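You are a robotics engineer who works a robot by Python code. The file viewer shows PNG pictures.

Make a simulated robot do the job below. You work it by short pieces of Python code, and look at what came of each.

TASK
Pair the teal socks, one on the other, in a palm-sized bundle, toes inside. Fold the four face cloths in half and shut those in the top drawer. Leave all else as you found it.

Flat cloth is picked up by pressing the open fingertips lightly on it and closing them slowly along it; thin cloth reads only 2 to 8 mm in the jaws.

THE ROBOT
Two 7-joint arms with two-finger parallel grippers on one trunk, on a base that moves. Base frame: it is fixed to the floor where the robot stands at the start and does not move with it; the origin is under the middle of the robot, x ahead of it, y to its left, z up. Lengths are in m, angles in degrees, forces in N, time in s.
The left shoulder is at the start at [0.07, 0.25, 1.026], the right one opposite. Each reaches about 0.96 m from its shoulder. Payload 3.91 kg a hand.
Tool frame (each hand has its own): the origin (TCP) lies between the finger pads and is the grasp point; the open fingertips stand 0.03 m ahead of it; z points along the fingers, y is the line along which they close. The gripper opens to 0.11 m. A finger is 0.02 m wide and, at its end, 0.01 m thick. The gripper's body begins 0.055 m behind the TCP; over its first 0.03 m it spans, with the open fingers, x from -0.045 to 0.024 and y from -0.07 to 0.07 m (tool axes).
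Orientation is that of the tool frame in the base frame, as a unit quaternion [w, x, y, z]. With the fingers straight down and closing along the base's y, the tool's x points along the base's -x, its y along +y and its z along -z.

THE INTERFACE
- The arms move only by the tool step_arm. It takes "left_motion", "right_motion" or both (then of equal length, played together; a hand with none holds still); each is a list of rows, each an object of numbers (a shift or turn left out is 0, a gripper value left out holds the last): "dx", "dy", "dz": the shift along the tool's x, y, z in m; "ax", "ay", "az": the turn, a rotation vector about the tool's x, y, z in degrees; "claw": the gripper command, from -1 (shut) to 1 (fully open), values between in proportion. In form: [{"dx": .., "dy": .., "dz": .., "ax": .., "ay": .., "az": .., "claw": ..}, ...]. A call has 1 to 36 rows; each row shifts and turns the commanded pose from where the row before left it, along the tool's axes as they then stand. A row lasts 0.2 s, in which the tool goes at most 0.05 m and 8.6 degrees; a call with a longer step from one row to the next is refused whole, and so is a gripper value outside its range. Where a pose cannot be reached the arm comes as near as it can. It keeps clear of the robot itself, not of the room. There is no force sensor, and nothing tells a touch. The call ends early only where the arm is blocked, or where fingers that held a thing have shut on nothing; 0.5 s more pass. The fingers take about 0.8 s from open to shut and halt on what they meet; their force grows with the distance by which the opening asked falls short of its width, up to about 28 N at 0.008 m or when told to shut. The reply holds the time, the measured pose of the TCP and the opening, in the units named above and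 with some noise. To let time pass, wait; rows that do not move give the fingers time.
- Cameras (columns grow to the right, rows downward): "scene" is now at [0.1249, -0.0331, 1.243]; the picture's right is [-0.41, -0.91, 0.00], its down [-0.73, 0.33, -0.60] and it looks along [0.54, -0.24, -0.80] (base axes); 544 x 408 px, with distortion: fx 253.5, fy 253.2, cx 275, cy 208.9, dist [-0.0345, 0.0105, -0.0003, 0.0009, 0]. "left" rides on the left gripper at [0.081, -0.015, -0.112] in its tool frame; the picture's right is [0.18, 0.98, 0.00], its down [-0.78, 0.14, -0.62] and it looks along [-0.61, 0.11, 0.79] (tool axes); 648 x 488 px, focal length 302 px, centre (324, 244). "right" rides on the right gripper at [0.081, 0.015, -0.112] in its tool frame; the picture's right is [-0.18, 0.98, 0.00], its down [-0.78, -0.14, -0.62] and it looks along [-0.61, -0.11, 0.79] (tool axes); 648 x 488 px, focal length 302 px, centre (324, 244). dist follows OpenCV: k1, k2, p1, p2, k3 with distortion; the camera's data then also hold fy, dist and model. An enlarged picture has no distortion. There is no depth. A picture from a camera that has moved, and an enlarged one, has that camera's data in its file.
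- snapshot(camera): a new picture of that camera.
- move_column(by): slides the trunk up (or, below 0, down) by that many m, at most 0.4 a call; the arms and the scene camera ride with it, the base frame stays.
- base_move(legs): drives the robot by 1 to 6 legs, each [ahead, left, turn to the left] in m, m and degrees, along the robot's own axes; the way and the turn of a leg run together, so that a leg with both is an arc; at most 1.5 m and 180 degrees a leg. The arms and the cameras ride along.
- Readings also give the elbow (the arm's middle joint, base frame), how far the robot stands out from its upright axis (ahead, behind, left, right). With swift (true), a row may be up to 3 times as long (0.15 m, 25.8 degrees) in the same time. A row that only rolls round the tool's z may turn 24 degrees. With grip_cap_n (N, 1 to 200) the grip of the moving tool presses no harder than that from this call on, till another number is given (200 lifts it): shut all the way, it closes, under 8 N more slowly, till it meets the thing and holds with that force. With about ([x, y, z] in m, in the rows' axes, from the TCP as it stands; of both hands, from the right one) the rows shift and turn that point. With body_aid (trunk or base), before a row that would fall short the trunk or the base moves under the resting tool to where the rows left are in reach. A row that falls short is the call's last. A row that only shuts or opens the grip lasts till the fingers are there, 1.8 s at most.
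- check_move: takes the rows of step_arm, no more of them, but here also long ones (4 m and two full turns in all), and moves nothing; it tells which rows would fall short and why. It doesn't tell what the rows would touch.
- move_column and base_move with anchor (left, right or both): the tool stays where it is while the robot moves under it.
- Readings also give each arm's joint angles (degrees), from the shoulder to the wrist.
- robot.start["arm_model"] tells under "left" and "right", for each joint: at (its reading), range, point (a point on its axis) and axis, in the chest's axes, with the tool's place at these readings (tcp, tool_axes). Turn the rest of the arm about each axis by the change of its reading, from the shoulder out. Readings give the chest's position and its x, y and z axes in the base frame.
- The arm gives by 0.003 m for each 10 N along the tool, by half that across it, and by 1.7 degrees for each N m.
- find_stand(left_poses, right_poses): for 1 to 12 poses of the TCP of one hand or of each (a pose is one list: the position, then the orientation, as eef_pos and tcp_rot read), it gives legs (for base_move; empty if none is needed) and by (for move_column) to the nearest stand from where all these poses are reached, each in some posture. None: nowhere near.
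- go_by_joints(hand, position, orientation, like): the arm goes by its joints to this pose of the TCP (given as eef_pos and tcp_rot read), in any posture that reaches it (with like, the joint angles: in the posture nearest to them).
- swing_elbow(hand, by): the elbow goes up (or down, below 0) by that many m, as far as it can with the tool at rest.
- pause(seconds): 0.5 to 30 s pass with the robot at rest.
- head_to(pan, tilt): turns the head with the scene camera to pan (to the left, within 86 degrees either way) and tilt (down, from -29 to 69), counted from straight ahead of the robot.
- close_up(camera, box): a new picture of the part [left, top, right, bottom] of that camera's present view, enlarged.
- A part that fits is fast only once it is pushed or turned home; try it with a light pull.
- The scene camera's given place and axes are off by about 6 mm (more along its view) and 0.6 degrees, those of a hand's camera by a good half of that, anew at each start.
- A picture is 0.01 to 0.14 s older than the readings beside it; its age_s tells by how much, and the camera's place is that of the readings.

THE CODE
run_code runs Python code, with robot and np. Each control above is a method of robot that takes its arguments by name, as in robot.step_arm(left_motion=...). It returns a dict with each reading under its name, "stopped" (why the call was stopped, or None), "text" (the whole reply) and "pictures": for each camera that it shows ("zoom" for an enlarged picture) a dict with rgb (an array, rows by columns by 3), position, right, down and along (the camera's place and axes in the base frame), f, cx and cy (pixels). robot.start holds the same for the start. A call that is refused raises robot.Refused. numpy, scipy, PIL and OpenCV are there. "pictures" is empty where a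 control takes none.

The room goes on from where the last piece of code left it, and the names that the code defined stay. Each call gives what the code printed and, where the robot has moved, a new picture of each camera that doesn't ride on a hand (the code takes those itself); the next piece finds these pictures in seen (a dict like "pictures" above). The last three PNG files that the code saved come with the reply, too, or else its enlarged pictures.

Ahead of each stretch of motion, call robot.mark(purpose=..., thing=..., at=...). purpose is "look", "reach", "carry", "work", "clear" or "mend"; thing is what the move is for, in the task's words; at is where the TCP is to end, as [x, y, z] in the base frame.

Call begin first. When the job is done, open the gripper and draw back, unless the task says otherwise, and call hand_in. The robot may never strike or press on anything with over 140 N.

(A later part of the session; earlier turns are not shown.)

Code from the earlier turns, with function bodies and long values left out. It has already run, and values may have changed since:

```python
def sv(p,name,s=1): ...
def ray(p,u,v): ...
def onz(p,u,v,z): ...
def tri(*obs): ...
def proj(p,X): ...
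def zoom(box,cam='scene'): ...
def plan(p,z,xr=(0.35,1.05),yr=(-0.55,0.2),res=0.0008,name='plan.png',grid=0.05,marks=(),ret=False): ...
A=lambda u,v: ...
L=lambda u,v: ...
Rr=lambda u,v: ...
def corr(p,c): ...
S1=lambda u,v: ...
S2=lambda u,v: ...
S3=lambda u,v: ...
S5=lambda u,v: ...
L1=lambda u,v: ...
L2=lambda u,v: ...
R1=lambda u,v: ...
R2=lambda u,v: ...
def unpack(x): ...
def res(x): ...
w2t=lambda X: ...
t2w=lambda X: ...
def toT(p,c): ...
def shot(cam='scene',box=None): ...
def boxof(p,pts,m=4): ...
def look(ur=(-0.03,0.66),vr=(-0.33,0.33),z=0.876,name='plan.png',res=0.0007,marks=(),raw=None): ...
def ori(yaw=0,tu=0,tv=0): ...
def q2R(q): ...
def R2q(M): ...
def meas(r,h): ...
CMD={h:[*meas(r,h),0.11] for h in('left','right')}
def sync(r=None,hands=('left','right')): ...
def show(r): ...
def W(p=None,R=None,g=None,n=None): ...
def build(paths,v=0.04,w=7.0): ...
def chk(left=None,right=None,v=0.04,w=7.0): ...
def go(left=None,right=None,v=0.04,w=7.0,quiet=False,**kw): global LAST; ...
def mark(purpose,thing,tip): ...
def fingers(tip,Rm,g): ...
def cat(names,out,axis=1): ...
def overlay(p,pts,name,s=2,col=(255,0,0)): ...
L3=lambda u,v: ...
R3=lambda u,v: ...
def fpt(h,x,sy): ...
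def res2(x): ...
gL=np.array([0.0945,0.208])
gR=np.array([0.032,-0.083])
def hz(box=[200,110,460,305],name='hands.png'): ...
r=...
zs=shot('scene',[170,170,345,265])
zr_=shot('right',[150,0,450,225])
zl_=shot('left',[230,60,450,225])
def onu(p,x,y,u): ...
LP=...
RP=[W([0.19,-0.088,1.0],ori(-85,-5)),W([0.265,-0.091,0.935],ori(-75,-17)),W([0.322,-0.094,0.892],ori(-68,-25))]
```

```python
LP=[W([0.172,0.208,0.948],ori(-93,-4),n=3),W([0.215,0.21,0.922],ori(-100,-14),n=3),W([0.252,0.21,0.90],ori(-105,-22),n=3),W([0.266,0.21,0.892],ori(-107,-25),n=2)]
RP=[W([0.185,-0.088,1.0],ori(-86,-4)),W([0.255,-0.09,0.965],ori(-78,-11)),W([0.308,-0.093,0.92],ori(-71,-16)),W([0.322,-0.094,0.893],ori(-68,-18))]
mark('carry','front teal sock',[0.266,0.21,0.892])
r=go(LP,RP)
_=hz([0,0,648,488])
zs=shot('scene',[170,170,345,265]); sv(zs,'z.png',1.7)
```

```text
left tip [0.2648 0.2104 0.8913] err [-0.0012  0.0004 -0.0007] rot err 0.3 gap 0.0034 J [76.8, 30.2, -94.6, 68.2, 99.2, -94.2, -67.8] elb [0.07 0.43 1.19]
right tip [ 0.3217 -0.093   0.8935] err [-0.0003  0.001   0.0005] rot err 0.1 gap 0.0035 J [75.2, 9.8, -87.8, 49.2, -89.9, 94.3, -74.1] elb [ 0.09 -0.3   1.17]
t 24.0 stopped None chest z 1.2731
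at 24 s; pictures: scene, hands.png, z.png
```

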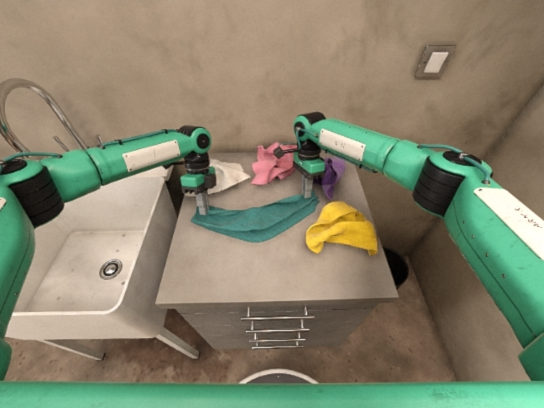

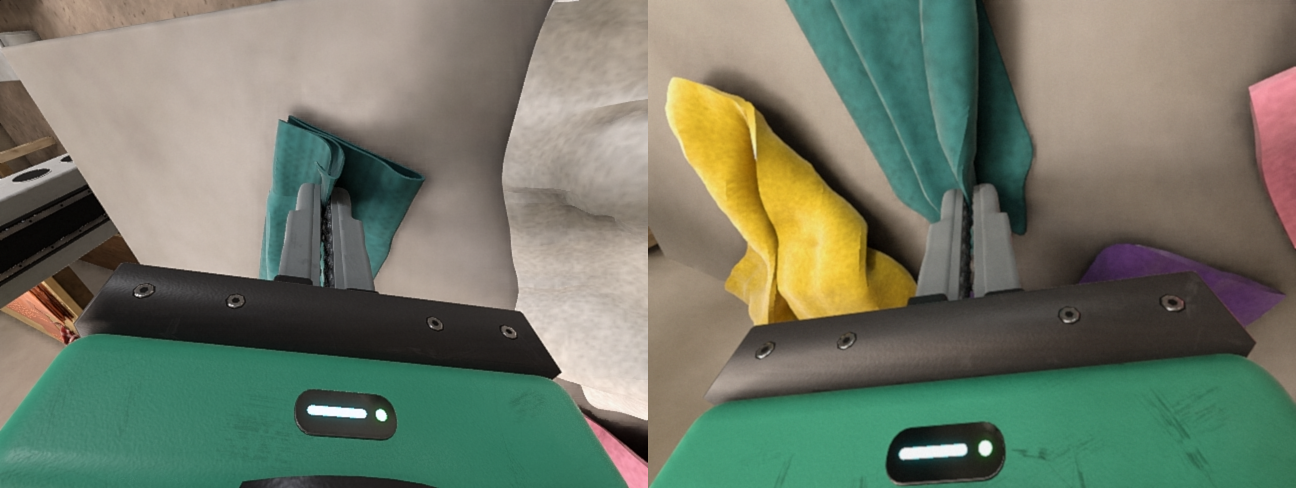

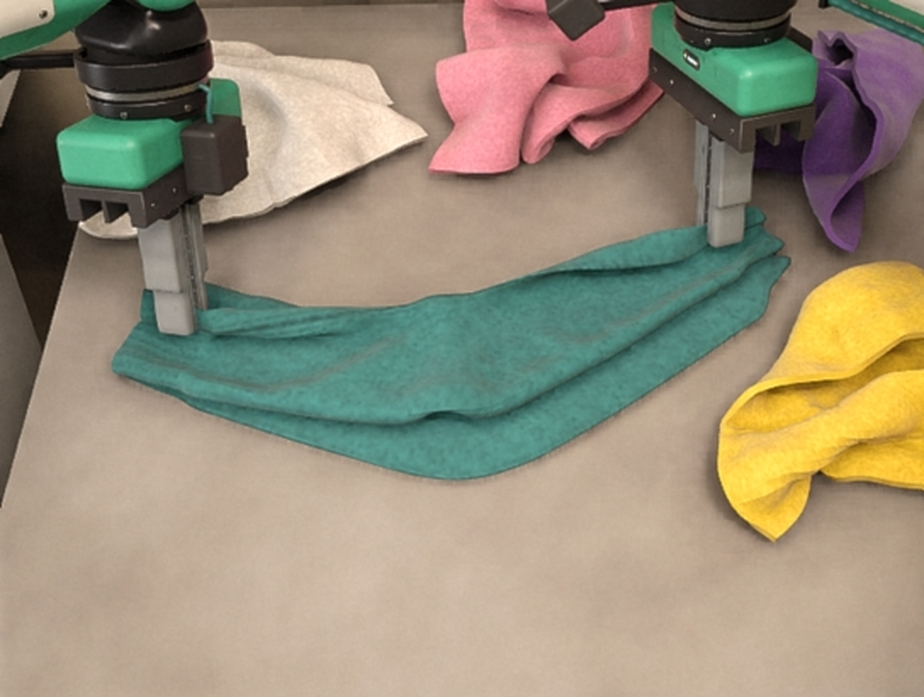

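```python
q1=look((0.1,0.42),(-0.2,0.3),z=0.88,res=0.0005,marks=[CMD['left'][0],CMD['right'][0]])
```

```text
at 24 s; pictures: plan.png
```

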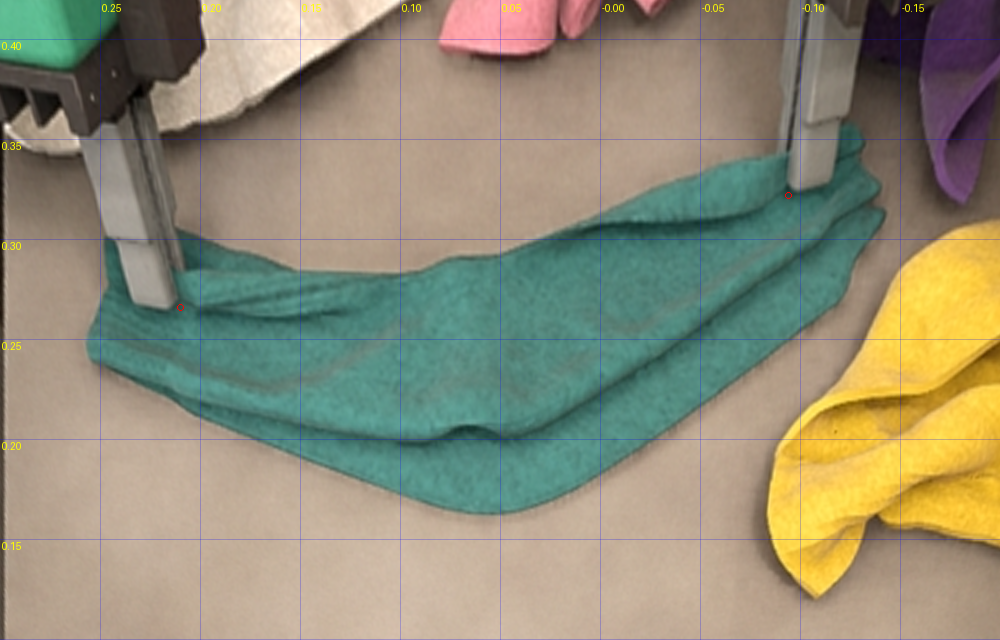

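```python
r=go([W([0.259,0.208,0.892],ori(-107,-18),n=3)],[W([0.305,-0.079,0.893],ori(-62,-12))])
q1=look((0.1,0.42),(-0.2,0.3),z=0.88,res=0.0005,marks=[CMD['left'][0],CMD['right'][0]])
```

```text
left tip [0.2583 0.2087 0.8918] err [-0.0007  0.0007 -0.0002] rot err 0.4 gap 0.0034 J [77.0, 34.1, -94.4, 77.0, 94.7, -88.6, -62.8] elb [0.06 0.45 1.19]
right tip [ 0.3047 -0.0789  0.8932] err [-0.0003  0.0001  0.0002] rot err 0.2 gap 0.0035 J [75.0, 13.9, -88.5, 61.6, -93.2, 89.4, -71.6] elb [ 0.08 -0.33  1.17]
t 25.1 stopped None chest z 1.2731
at 25 s; pictures: scene, plan.png
```

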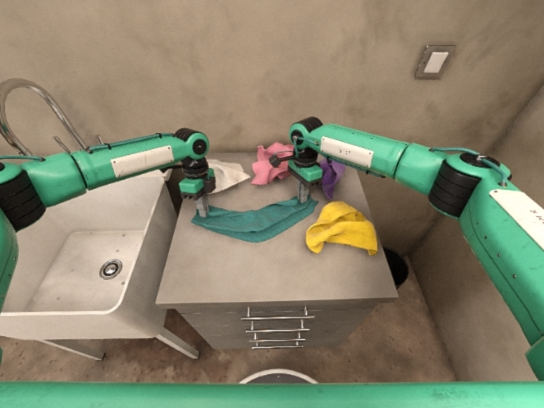

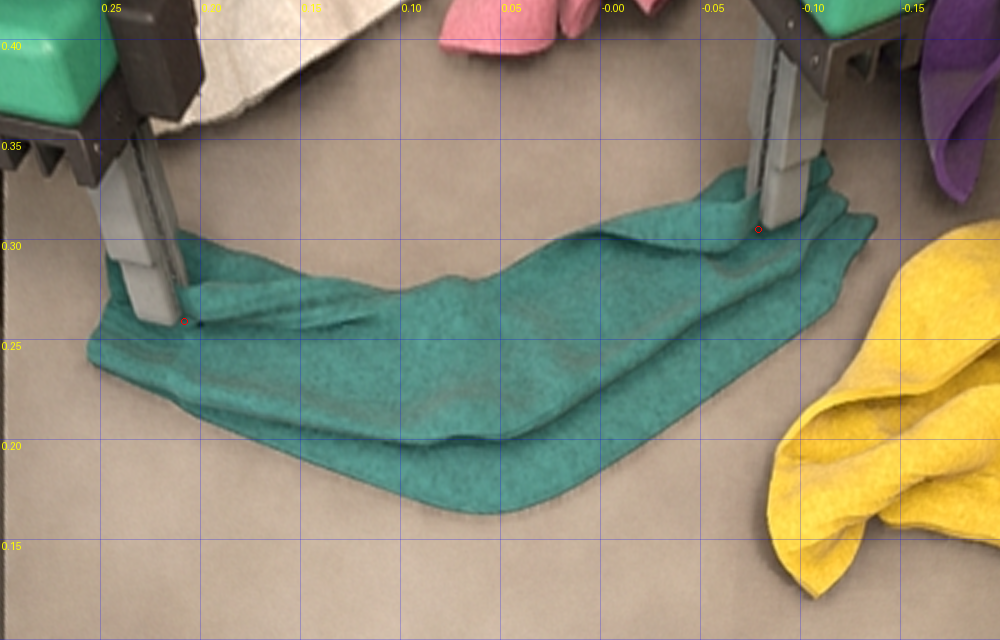

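```python
mark('clear','teal socks',[0.285,0.21,0.96])
r=go([W([0.267,0.207,0.896],g=0.035,n=3),W([0.29,0.205,0.91],n=2),W([0.29,0.215,0.96],ori(-100,0),n=3)],[W([0.312,-0.076,0.896],g=0.035),W([0.335,-0.065,0.912]),W([0.325,-0.07,0.965],ori(-55,0))])
q1=look((0.1,0.42),(-0.2,0.3),z=0.88,res=0.0005)
_=hz([0,0,648,488])
```

```text
left tip [0.2887 0.2152 0.9602] err [-0.0013  0.0002  0.0002] rot err 0.0 gap 0.0349 J [83.5, 40.2, -93.8, 89.7, 84.8, -81.9, -48.5] elb [0.04 0.49 1.24]
right tip [ 0.3239 -0.0696  0.9659] err [-0.0011  0.0004  0.0009] rot err 0.2 gap 0.0346 J [81.1, 17.4, -88.3, 72.6, -98.3, 86.4, -71.0] elb [ 0.08 -0.36  1.21]
t 27.2 stopped None chest z 1.2732
at 27 s; pictures: scene, plan.png, hands.png
```

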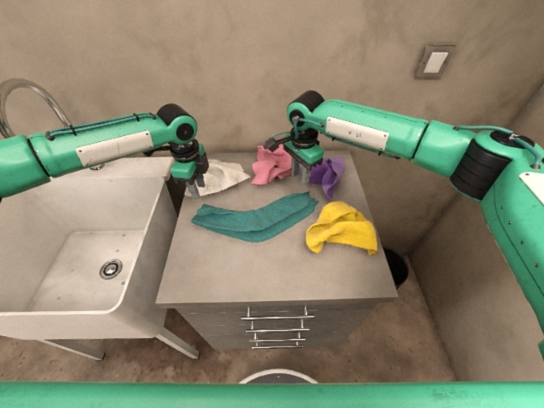

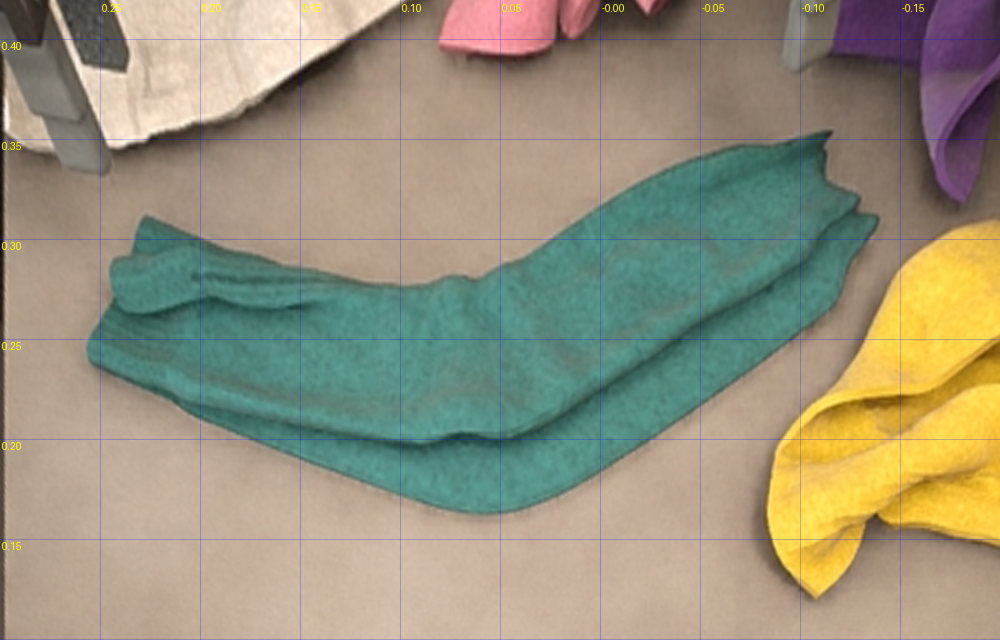

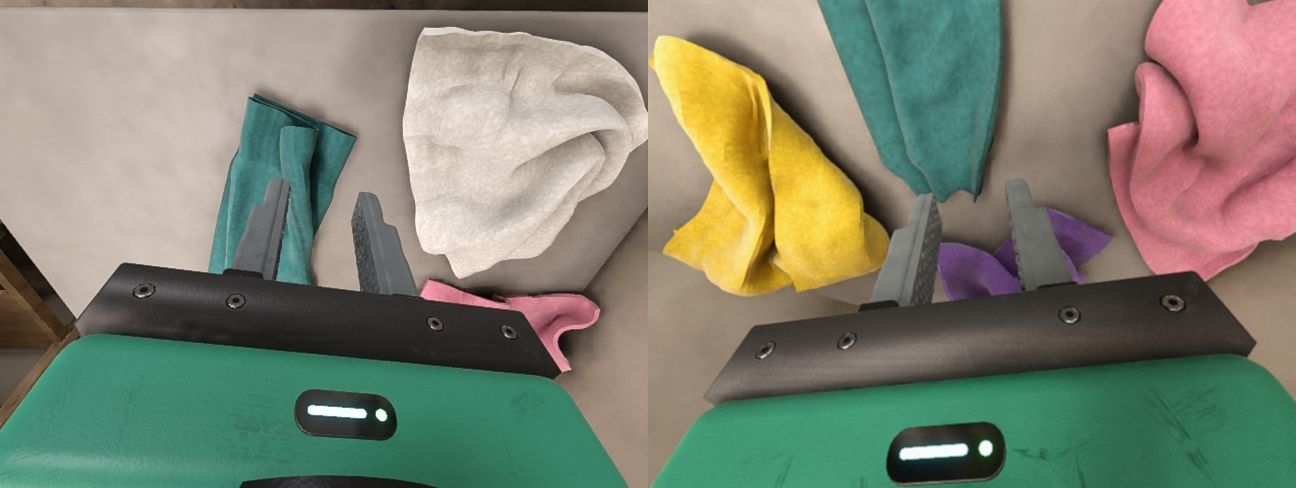

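```python
d1=np.array([0.57,-0.82]); d1/=np.linalg.norm(d1); toe=np.array([0.331,-0.123])
S=lambda s,z:[*(toe-d1*s),z]
def lean(yaw,dirv,ang): return ori(yaw,dirv[0]*ang,dirv[1]*ang)
for yaw in(35,-145):
    chk(right=[W(S(0.02,0.93),lean(yaw,-d1,7),0.045),W(S(0.025,0.872)),W(S(0.08,0.935),lean(yaw,d1,10)),W(S(0.14,0.9),lean(yaw,d1,25))])
zz=shot('right',[200,60,420,225]); plan(zz,0.88,(0.24,0.38),(-0.16,-0.02),0.0002,'plan.png',grid=0.02,marks=fingers(S(0.025,0.88),lean(35,-d1,7),0.045))
```

```text
21 rows: every row is in reach
21 rows: every row is in reach
at 27 s; pictures: scene, plan.png
```

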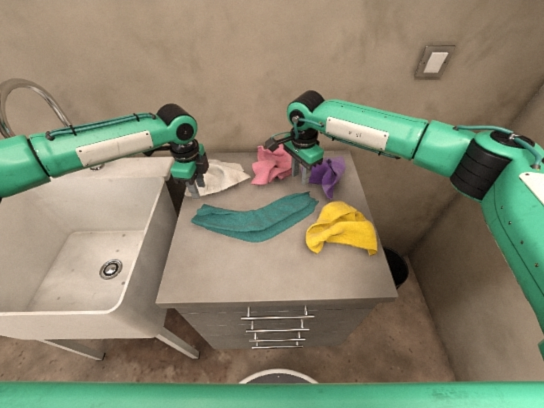

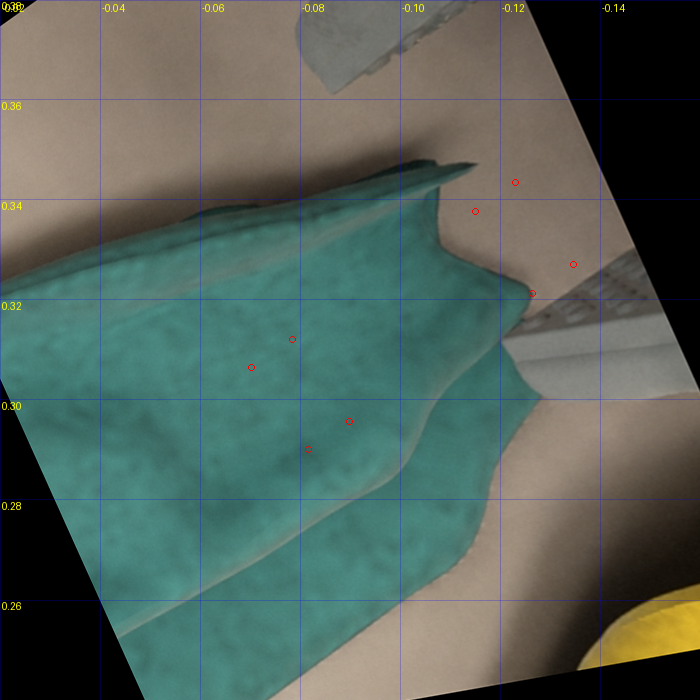

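```python
mark('reach','toes of the teal socks',S(0.021,0.873))
Rg=lean(35,-d1,7)
r=go(right=[W(S(0.018,0.92),Rg,0.05),W(S(0.021,0.884),n=2),W(S(0.021,0.873),n=2)])
a1=shot('right',[200,110,460,305]); sv(a1,'a.png')
r=go(right=[W(S(0.033,0.8725),g=0.012,n=6),W(S(0.035,0.873),g=0.0,n=2),W(n=2)])
a2=shot('right',[200,110,460,305]); sv(a2,'b.png'); cat(['a.png','b.png'],'ab.png')
```

```text
left tip [0.2881 0.2154 0.9605] err [-0.0019  0.0004  0.0005] rot err 0.2 gap 0.0349 J [83.4, 40.2, -93.7, 89.5, 84.9, -81.8, -48.8] elb [0.04 0.49 1.24]
right tip [ 0.3184 -0.1049  0.8791] err [-0.0006  0.0008  0.0061] rot err 0.3 gap 0.0503 J [74.5, 20.8, -90.1, 68.2, -95.0, 78.0, -169.3] elb [ 0.07 -0.38  1.17]
t 30.9 stopped None chest z 1.2734
left tip [0.2889 0.2155 0.9596] err [-0.0011  0.0005 -0.0004] rot err 0.2 gap 0.0349 J [83.4, 40.2, -93.7, 89.5, 84.9, -81.8, -48.8] elb [0.04 0.49 1.24]
right tip [ 0.3116 -0.0927  0.8782] err [0.0006 0.0015 0.0052] rot err 0.3 gap 0.005 J [74.3, 20.5, -90.2, 69.9, -95.4, 77.5, -167.4] elb [ 0.07 -0.38  1.17]
t 33.1 stopped None chest z 1.2731
at 33 s; pictures: scene, ab.png
```

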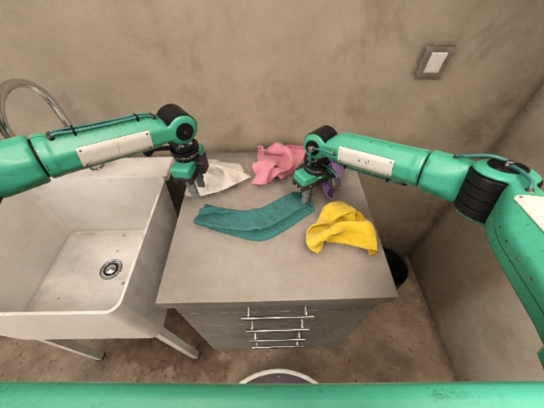

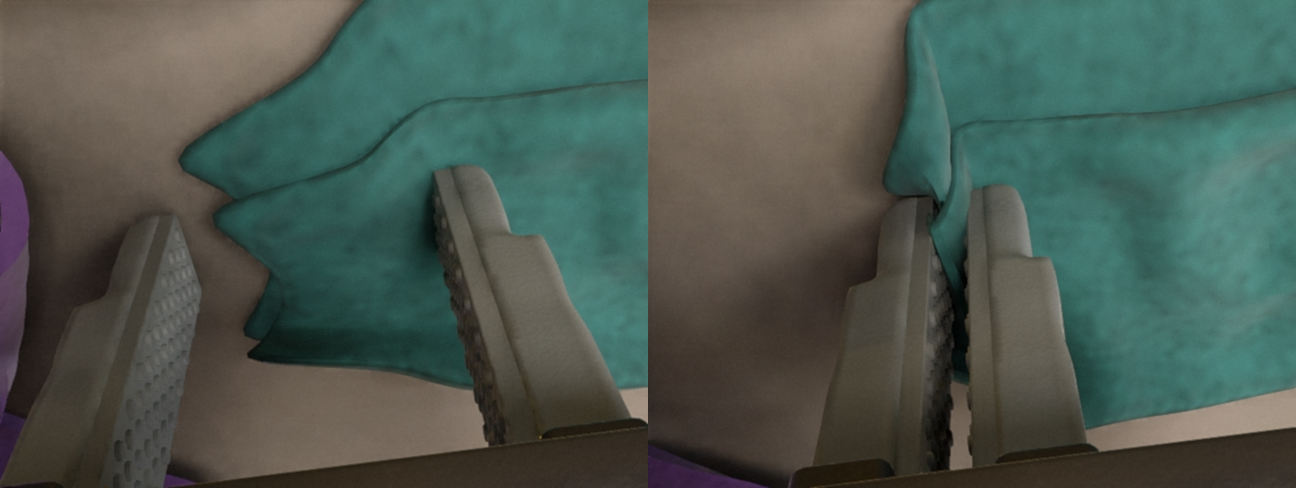

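```python
mark('work','toes of the teal socks',S(0.142,0.897))
r=go(right=[W(S(0.05,0.912),lean(34,-d1,2),n=3),W(S(0.09,0.932),lean(33,d1,10),n=3),W(S(0.128,0.915),lean(32,d1,22),n=3),W(S(0.142,0.897),lean(32,d1,28),n=2)])
a1=shot('right',[150,70,510,340]); sv(a1,'a.png')
zs=shot('scene',[180,170,345,265]); sv(zs,'b.png',1.2); cat(['a.png','b.png'],'ab.png')
```

```text
left tip [0.2893 0.2158 0.9593] err [-0.0007  0.0008 -0.0007] rot err 0.2 gap 0.0349 J [83.5, 40.2, -93.7, 89.6, 84.9, -81.9, -48.7] elb [0.04 0.49 1.24]
right tip [ 0.2493 -0.0044  0.8975] err [-0.0006  0.002   0.0005] rot err 0.2 gap 0.0049 J [81.0, 3.7, -105.6, 82.0, -116.8, 93.1, -130.3] elb [ 0.1  -0.26  1.21]
t 35.9 stopped None chest z 1.273
at 37 s; pictures: scene, ab.png
```

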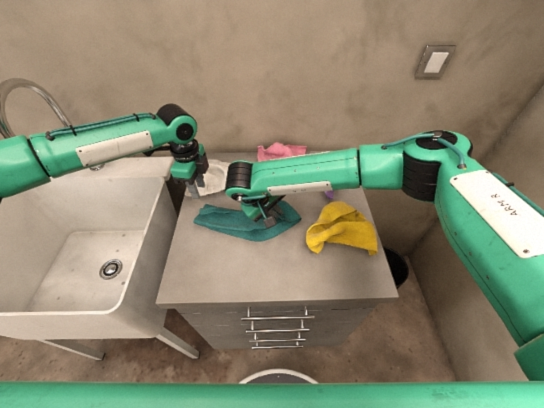

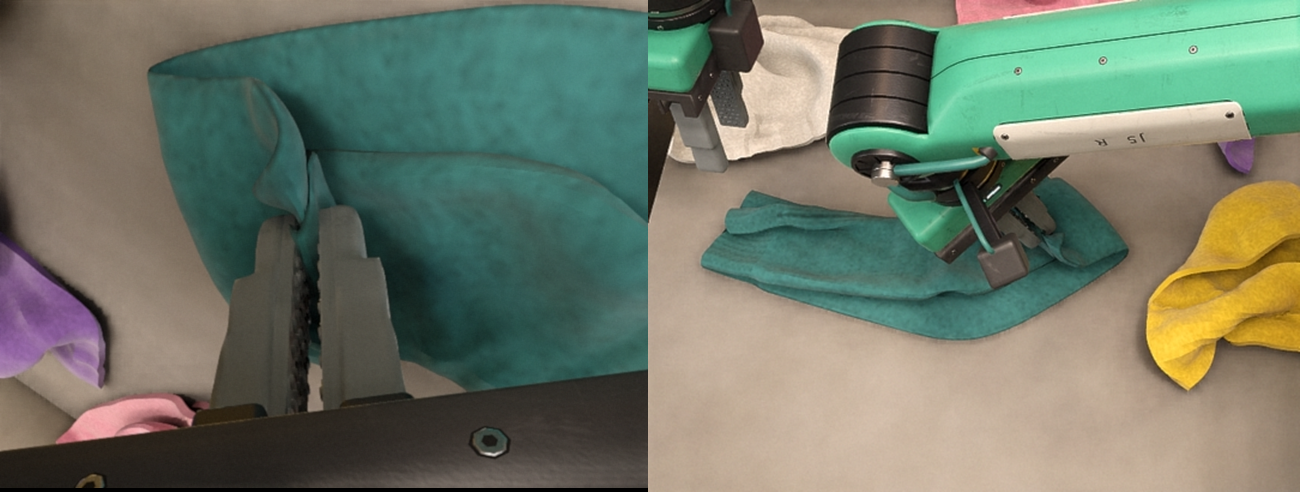

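```python
mark('clear','toes of the teal socks',S(0.11,0.95))
r=go(right=[W(S(0.153,0.901),g=0.03,n=3),W(S(0.178,0.918),lean(32,d1,22),n=2),W(S(0.16,0.95),lean(30,d1,10),0.05,n=2),W(S(0.11,0.955),lean(28,-d1,5),0.055,n=3)])
a1=shot('right'); plan(a1,0.885,(0.14,0.36),(-0.12,0.14),0.0004,'a.png',grid=0.02); sv(a1,'b.png'); cat(['a.png','b.png'],'ab.png')
q1=look((0.1,0.42),(-0.2,0.3),z=0.88,res=0.0005)
```

```text
left tip [0.2893 0.2155 0.9593] err [-0.0007  0.0005 -0.0007] rot err 0.1 gap 0.0349 J [83.5, 40.3, -93.7, 89.6, 84.9, -81.8, -48.7] elb [0.04 0.49 1.24]
right tip [ 0.2676 -0.0319  0.9557] err [-0.0006  0.0008  0.0007] rot err 0.2 gap 0.0533 J [79.1, 18.5, -88.1, 81.6, -95.7, 84.5, -146.8] elb [ 0.08 -0.36  1.2 ]
t 39.7 stopped None chest z 1.2732
at 40 s; pictures: scene, ab.png, plan.png
```

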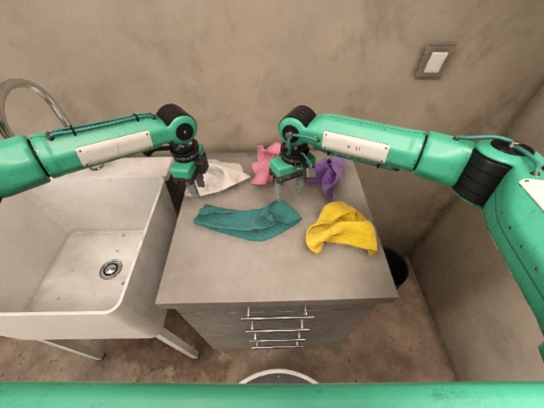

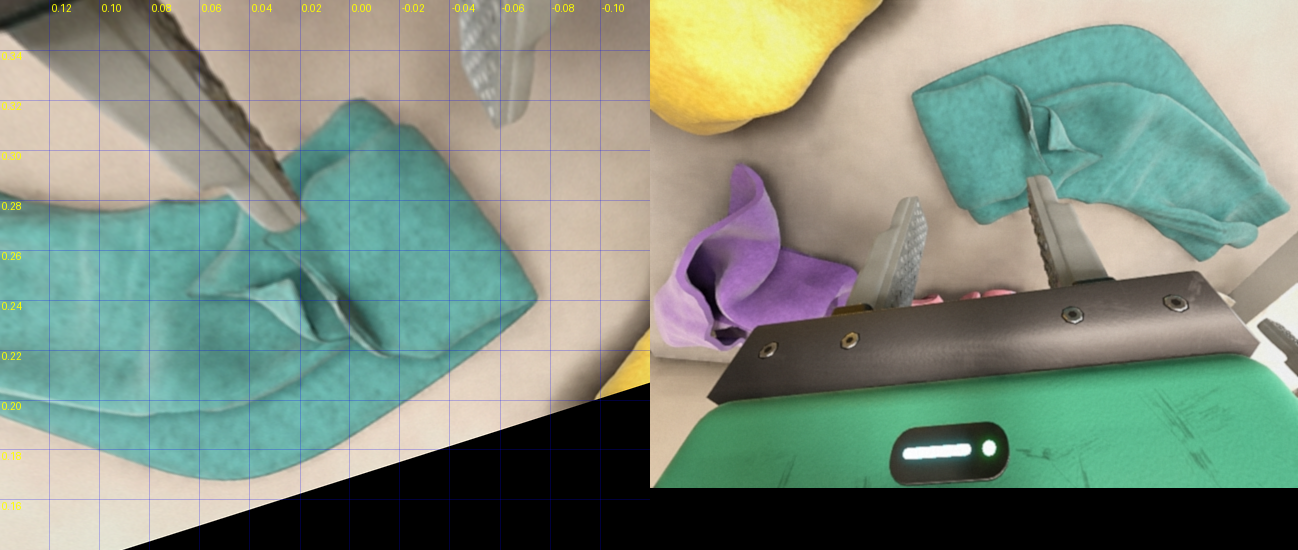

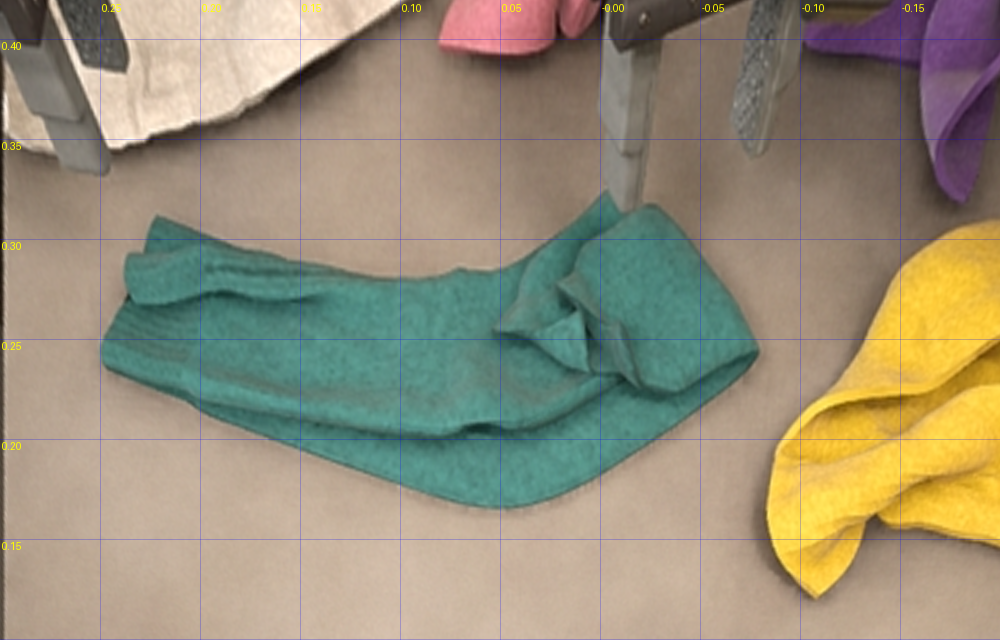

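```python
d2=np.array([0.615,-0.79]); e2=np.array([0.276,-0.049])
S2_=lambda s,z:[*(e2-d2*s),z]
Rg=lean(37,-d2,7)
mark('reach','folded end of the teal socks',S2_(0.018,0.875))
dl=np.array([0.27,0.963])
r=go(right=[W(S2_(0.015,0.92),Rg,0.05,n=3),W(S2_(0.018,0.888),n=2),W(S2_(0.018,0.876),n=2),W(S2_(0.03,0.875),g=0.014,n=6),W(S2_(0.032,0.875),g=0.0,n=2),W(n=2)],
     left=[W([0.29,0.25,0.975],ori(-85)),W([0.29,0.28,0.98],ori(-72)),W([0.29,0.31,0.98],ori(-59)),W([0.29,0.38,0.98],lean(-16,-dl,7),0.05)])
a2=shot('right',[200,110,460,305]); sv(a2,'b.png')
```

```text
left tip [0.2888 0.3802 0.9805] err [-0.0012  0.0002  0.0005] rot err 0.2 gap 0.0499 J [81.7, 56.4, -88.6, 84.3, 92.8, -82.1, 12.7] elb [-0.04  0.57  1.24]
right tip [ 0.2575 -0.0226  0.8812] err [0.0012 0.0011 0.0062] rot err 0.2 gap 0.0086 J [73.2, 17.0, -90.5, 77.8, -98.2, 78.4, -157.7] elb [ 0.07 -0.35  1.16]
t 49.2 stopped None chest z 1.2749
at 49 s; pictures: scene, b.png
```

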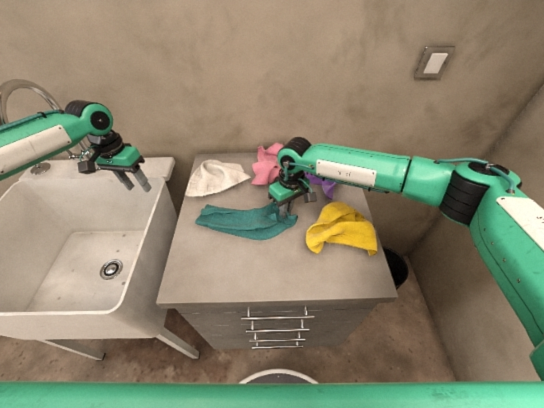

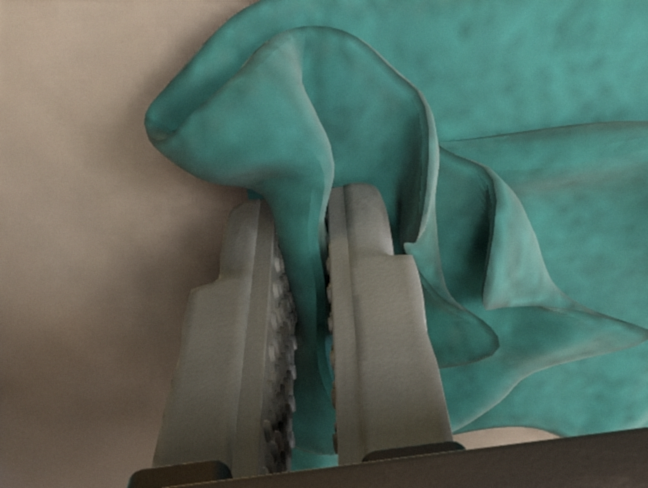

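```python
mark('work','folded end of the teal socks',[0.237,0.122,0.903])
r=go(right=[W([0.249,-0.005,0.925],lean(30,-d2,2),n=3),W([0.236,0.048,0.955],ori(11,0,-10),n=3),W([0.233,0.098,0.933],lean(-8,-dl,20),n=3),W([0.237,0.122,0.903],lean(-15,-dl,26),n=3)])
a1=shot('right',[150,70,510,340]); sv(a1,'a.png')
zs=shot('scene',[180,170,345,265]); sv(zs,'b.png',1.2); cat(['a.png','b.png'],'ab.png')
```

```text
left tip [0.2895 0.3809 0.98  ] err [-0.0005  0.0009  0.    ] rot err 0.2 gap 0.0499 J [81.8, 56.4, -88.6, 84.5, 92.7, -82.2, 12.9] elb [-0.04  0.57  1.24]
right tip [0.2374 0.1243 0.9029] err [ 0.0004  0.0023 -0.0001] rot err 0.3 gap 0.0078 J [76.4, -21.9, -99.7, 38.1, -101.0, 102.5, -104.7] elb [ 0.06 -0.09  1.19]
t 52.5 stopped None chest z 1.2747
at 53 s; pictures: scene, ab.png
```

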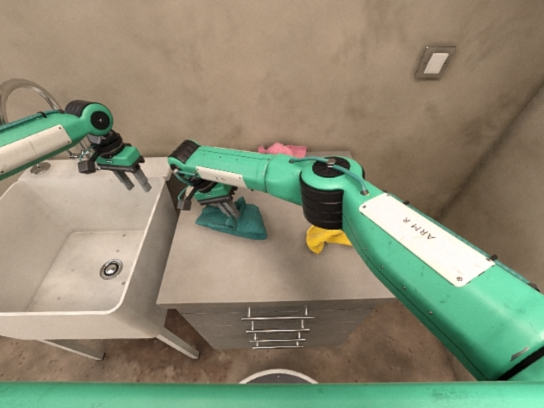

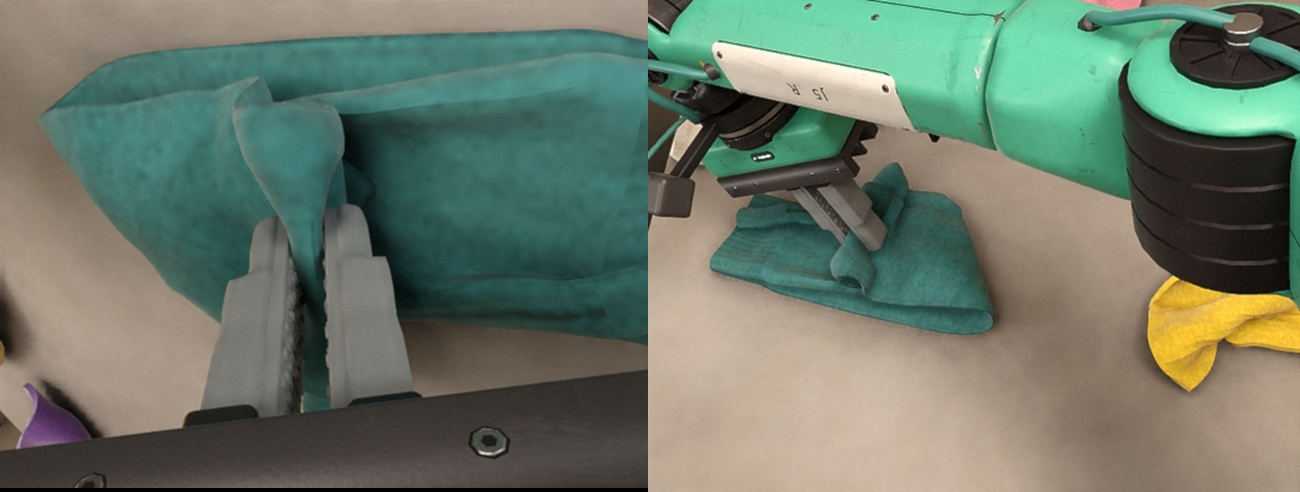

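```python
mark('clear','teal socks',[0.2,-0.1,1.02])
r=go(right=[W([0.24,0.134,0.906],lean(-15,-dl,22),0.032,n=3),W([0.246,0.158,0.925],lean(-15,-dl,12),n=2),W([0.24,0.14,0.965],ori(-12),n=2),W([0.2,-0.1,1.03],ori(0),0.05)],
     left=[W(),W(),W(),W([0.272,0.235,0.95])])
a1=shot('left'); plan(a1,0.882,(0.14,0.36),(0.02,0.28),0.0004,'a.png',grid=0.02); sv(a1,'b.png'); cat(['a.png','b.png'],'ab.png')
zs=shot('scene',[180,185,290,255]); sv(zs,'z.png',1.6)
```

```text
left tip [0.2715 0.2346 0.9501] err [-0.0005 -0.0004  0.0001] rot err 0.2 gap 0.0499 J [80.6, 45.9, -91.4, 91.7, 89.0, -78.1, 30.9] elb [0.01 0.52 1.22]
right tip [ 0.1994 -0.0993  1.0309] err [-0.0006  0.0007  0.0009] rot err 0.2 gap 0.0498 J [83.7, 30.5, -85.1, 102.8, -95.0, 92.8, -109.7] elb [ 0.05 -0.44  1.24]
t 57.7 stopped None chest z 1.2734
at 58 s; pictures: scene, ab.png, z.png
```

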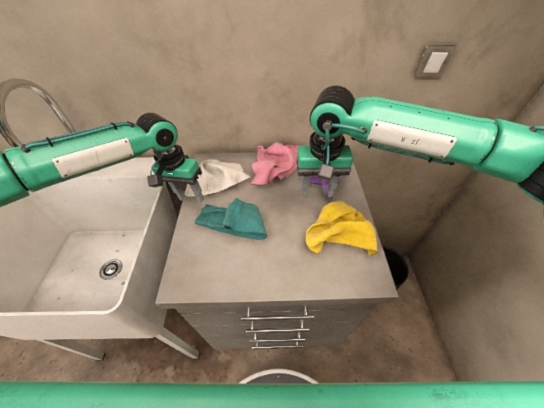

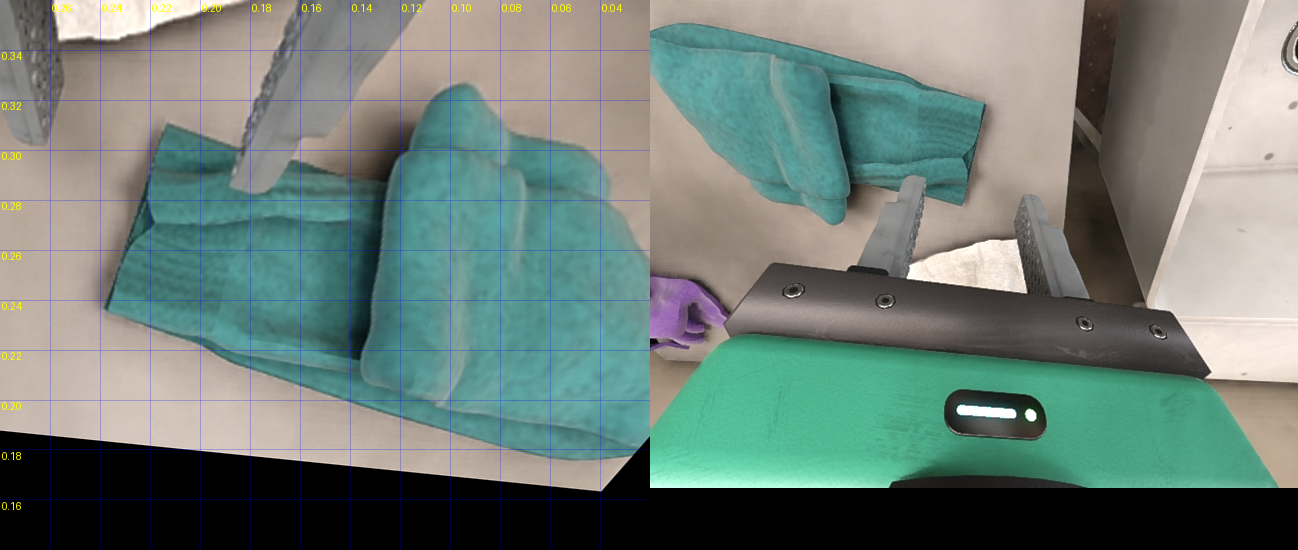

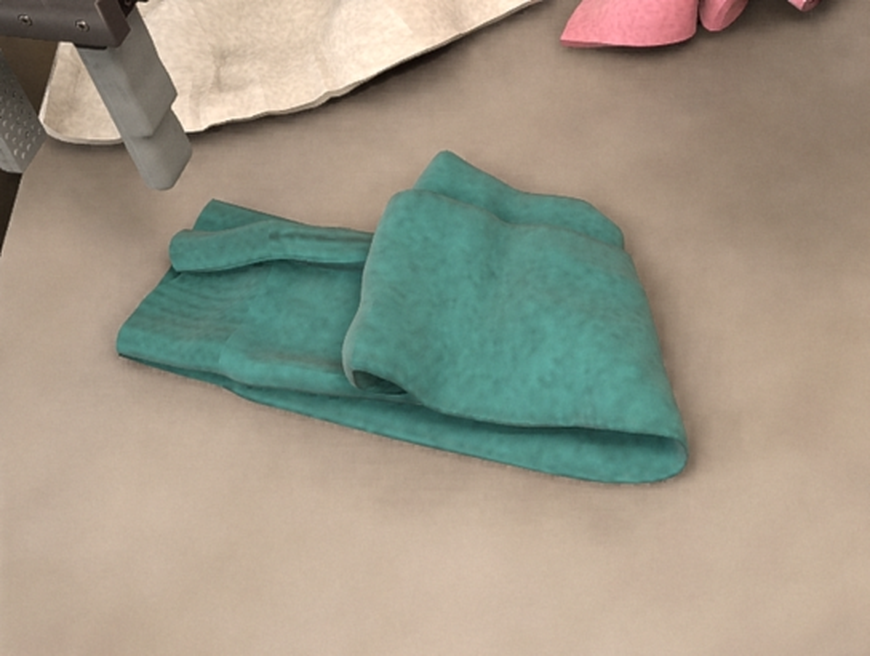

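```python
print('far corner',tri((a1,188,222),(zs,446/1.6,152/1.6)))
print('near lump corner',tri((a1,176,69),(zs,350/1.6,375/1.6)))
print('cuff near',tri((a1,336,103),(zs,118/1.6,354/1.6)),'cuff far',tri((a1,313,205),(zs,213/1.6,200/1.6)))
for x,y,z in[(688,455,0.885),(640,482,0.877),(622,235,0.89),(590,205,0.89)]: print(onz(zs,x/1.6,y/1.6,z))
br=shot('right'); sv(br,'r.png',1.4)
```

```text
far corner (array([0.3083, 0.1197, 0.9078]), [0.0003725636695336662, 0.00037256366953358517])
near lump corner (array([0.2072, 0.1481, 0.9006]), [0.0001519998307532484, 0.00015199983075327118])
cuff near (array([0.2346, 0.2401, 0.882 ]), [0.0019012370683275316, 0.0019012370683276203]) cuff far (array([0.308 , 0.2157, 0.8843]), [0.0008592886024871659, 0.0008592886024869756])
[0.1794 0.0258 0.885 ]
[0.1735 0.0435 0.877 ]
[0.279  0.0511 0.89  ]
[0.2948 0.064  0.89  ]
at 58 s; pictures: r.png
```

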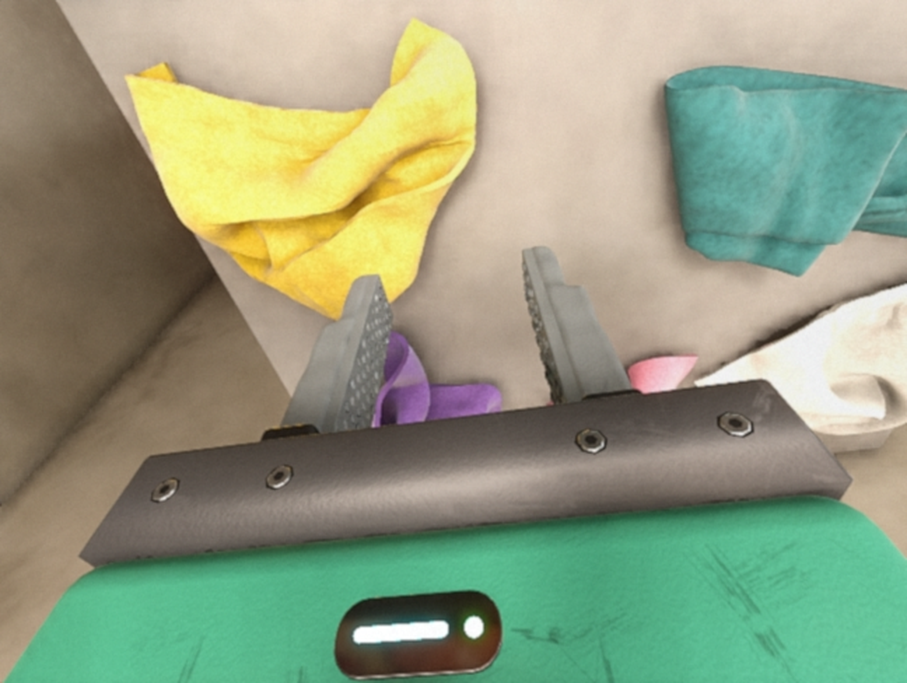

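```python
dl=np.array([0.30,0.954]); e3=np.array([0.268,0.229])
S3_=lambda s,z:[*(e3-dl*s),z]
Rg=lean(-17,-dl,7)
mark('reach','cuffs of the teal socks',S3_(0.014,0.875))
r=go(left=[W(S3_(0.012,0.91),Rg,0.04,n=2),W(S3_(0.014,0.886),n=2),W(S3_(0.014,0.875),n=2)])
a1=shot('left',[200,110,460,305]); sv(a1,'a.png')
r=go(left=[W(S3_(0.024,0.874),g=0.012,n=5),W(S3_(0.026,0.874),g=0.0,n=2),W(n=2)])
a2=shot('left',[200,110,460,305]); sv(a2,'b.png'); cat(['a.png','b.png'],'ab.png')
```

```text
left tip [0.2631 0.2156 0.8776] err [-0.0007 -0.0001  0.0026] rot err 0.1 gap 0.0398 J [75.1, 42.6, -94.1, 89.1, 85.0, -71.9, 31.2] elb [0.02 0.5  1.19]
right tip [ 0.199  -0.0995  1.0304] err [-0.001   0.0005  0.0004] rot err 0.2 gap 0.0498 J [83.6, 30.6, -85.1, 102.8, -95.1, 92.7, -109.7] elb [ 0.05 -0.44  1.24]
t 59.3 stopped None chest z 1.2739
left tip [0.2601 0.2045 0.8778] err [-0.0001  0.0004  0.0038] rot err 0.5 gap 0.0067 J [75.0, 41.8, -94.1, 90.0, 84.1, -71.9, 33.0] elb [0.02 0.5  1.19]
right tip [ 0.1991 -0.0994  1.0304] err [-0.0009  0.0006  0.0004] rot err 0.2 gap 0.0498 J [83.6, 30.6, -85.1, 102.8, -95.1, 92.7, -109.7] elb [ 0.05 -0.44  1.24]
t 65.9 stopped None chest z 1.2738
at 66 s; pictures: scene, ab.png
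```

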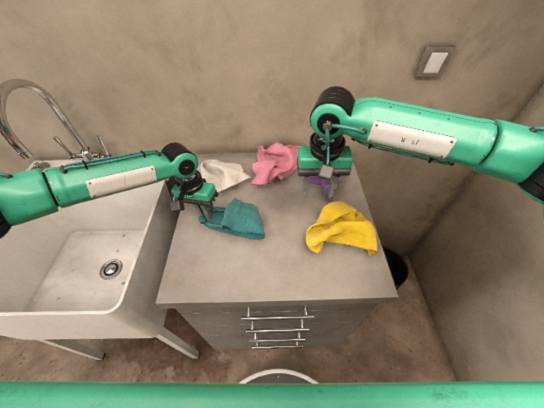

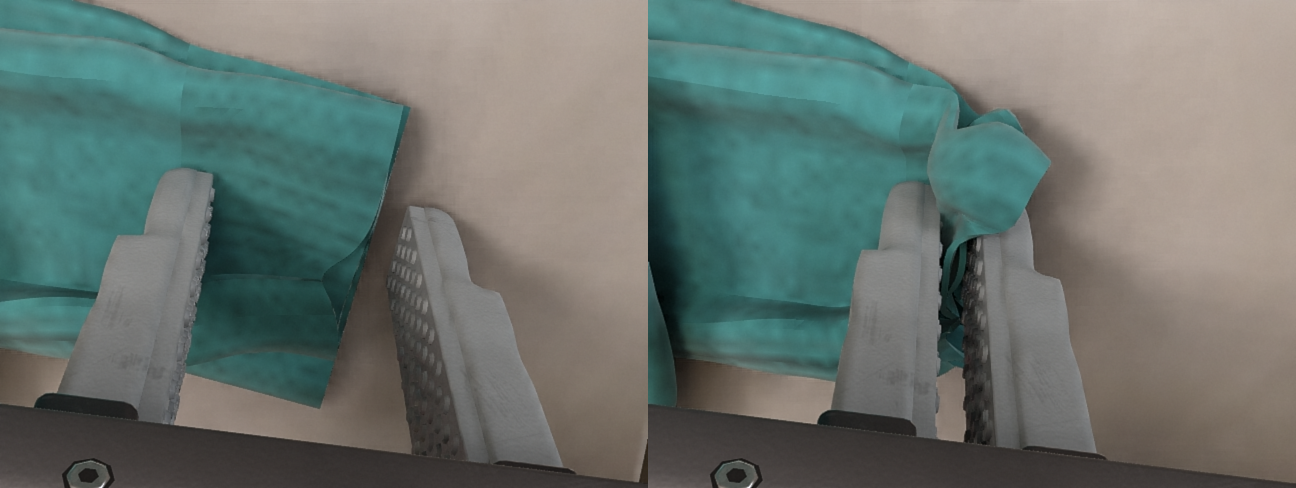

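```python
mark('work','cuffs of the teal socks',S3_(0.15,0.91))
r=go(left=[W(S3_(0.045,0.915),lean(-17,-dl,2),n=3),W(S3_(0.09,0.941),lean(-17,dl,10),n=3),W(S3_(0.135,0.927),lean(-17,dl,22),n=3),W(S3_(0.15,0.911),lean(-17,dl,28),n=2)])
a1=shot('left',[150,70,510,340]); sv(a1,'a.png')
zs=shot('right',[420,0,648,225]); sv(zs,'b.png'); cat(['a.png','b.png'],'ab.png')
```

```text
left tip [0.2232 0.0884 0.9165] err [0.0002 0.0025 0.0055] rot err 1.7 gap 0.0038 J [83.1, 16.9, -104.6, 92.9, 70.1, -97.2, 63.4] elb [0.11 0.34 1.22]
right tip [ 0.1993 -0.1002  1.0306] err [-0.0007 -0.0002  0.0006] rot err 0.2 gap 0.0498 J [83.7, 30.6, -85.1, 102.9, -95.0, 92.8, -109.7] elb [ 0.05 -0.44  1.24]
t 69.1 stopped None chest z 1.2735
at 69 s; pictures: scene, ab.png
```

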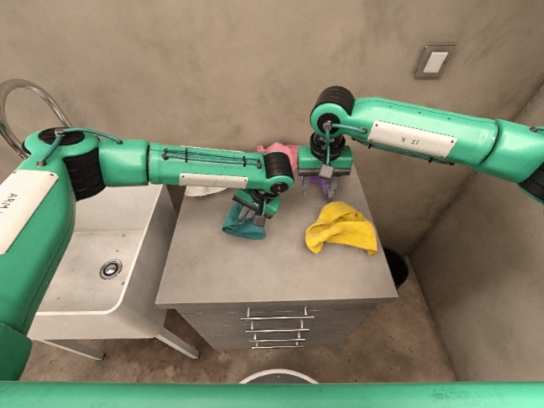

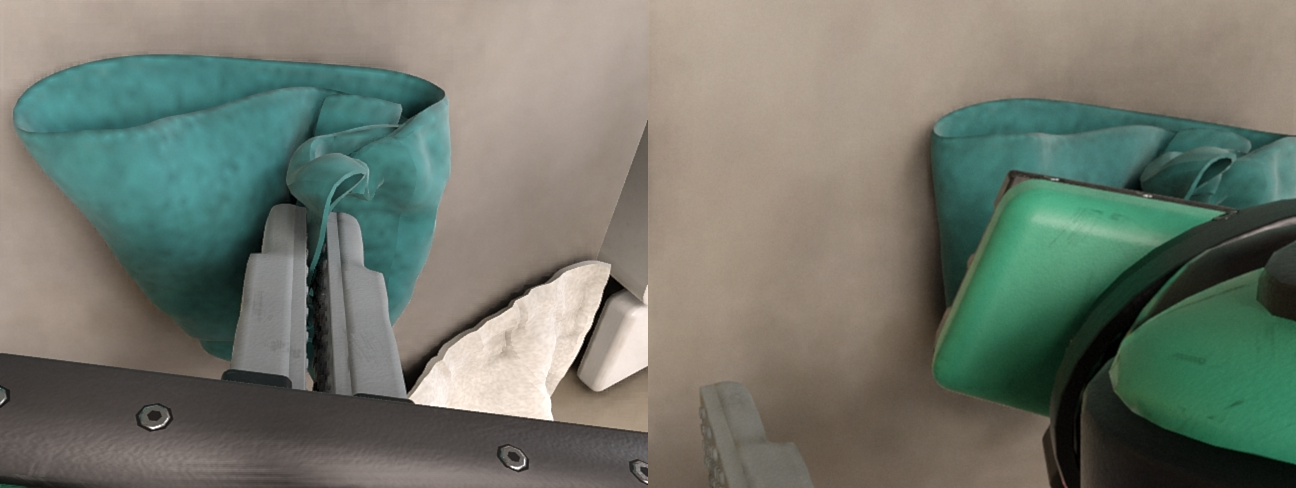

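```python
mark('clear','teal socks',[0.2,0.2,1.01])
r=go(left=[W(n=2),W(S3_(0.16,0.912),lean(-17,dl,26),0.028,n=3),W(S3_(0.188,0.922),lean(-17,dl,18),n=2),W(S3_(0.18,0.96),lean(-15,dl,8),n=2),W([0.17,0.2,1.02],ori(-10),0.05)],
     right=[W([0.18,-0.16,1.035]),W([0.15,-0.22,1.035]),W([0.14,-0.23,1.035])])
a1=shot('left'); sv(a1,'b.png',1.3)
zs=shot('scene',[200,185,290,253]); sv(zs,'z.png',1.6)
```

```text
left tip [0.1705 0.2065 1.0224] err [0.0005 0.0065 0.0024] rot err 1.6 gap 0.0499 J [85.3, 50.2, -89.0, 114.2, 87.0, -87.5, 55.6] elb [-0.    0.54  1.25]
right tip [ 0.1382 -0.2278  1.0361] err [-0.0018  0.0022  0.0011] rot err 0.2 gap 0.0498 J [82.4, 51.6, -83.5, 118.2, -94.0, 92.7, -115.3] elb [-0.04 -0.55  1.24]
t 73.0 stopped None chest z 1.2744
at 73 s; pictures: scene, b.png, z.png
```

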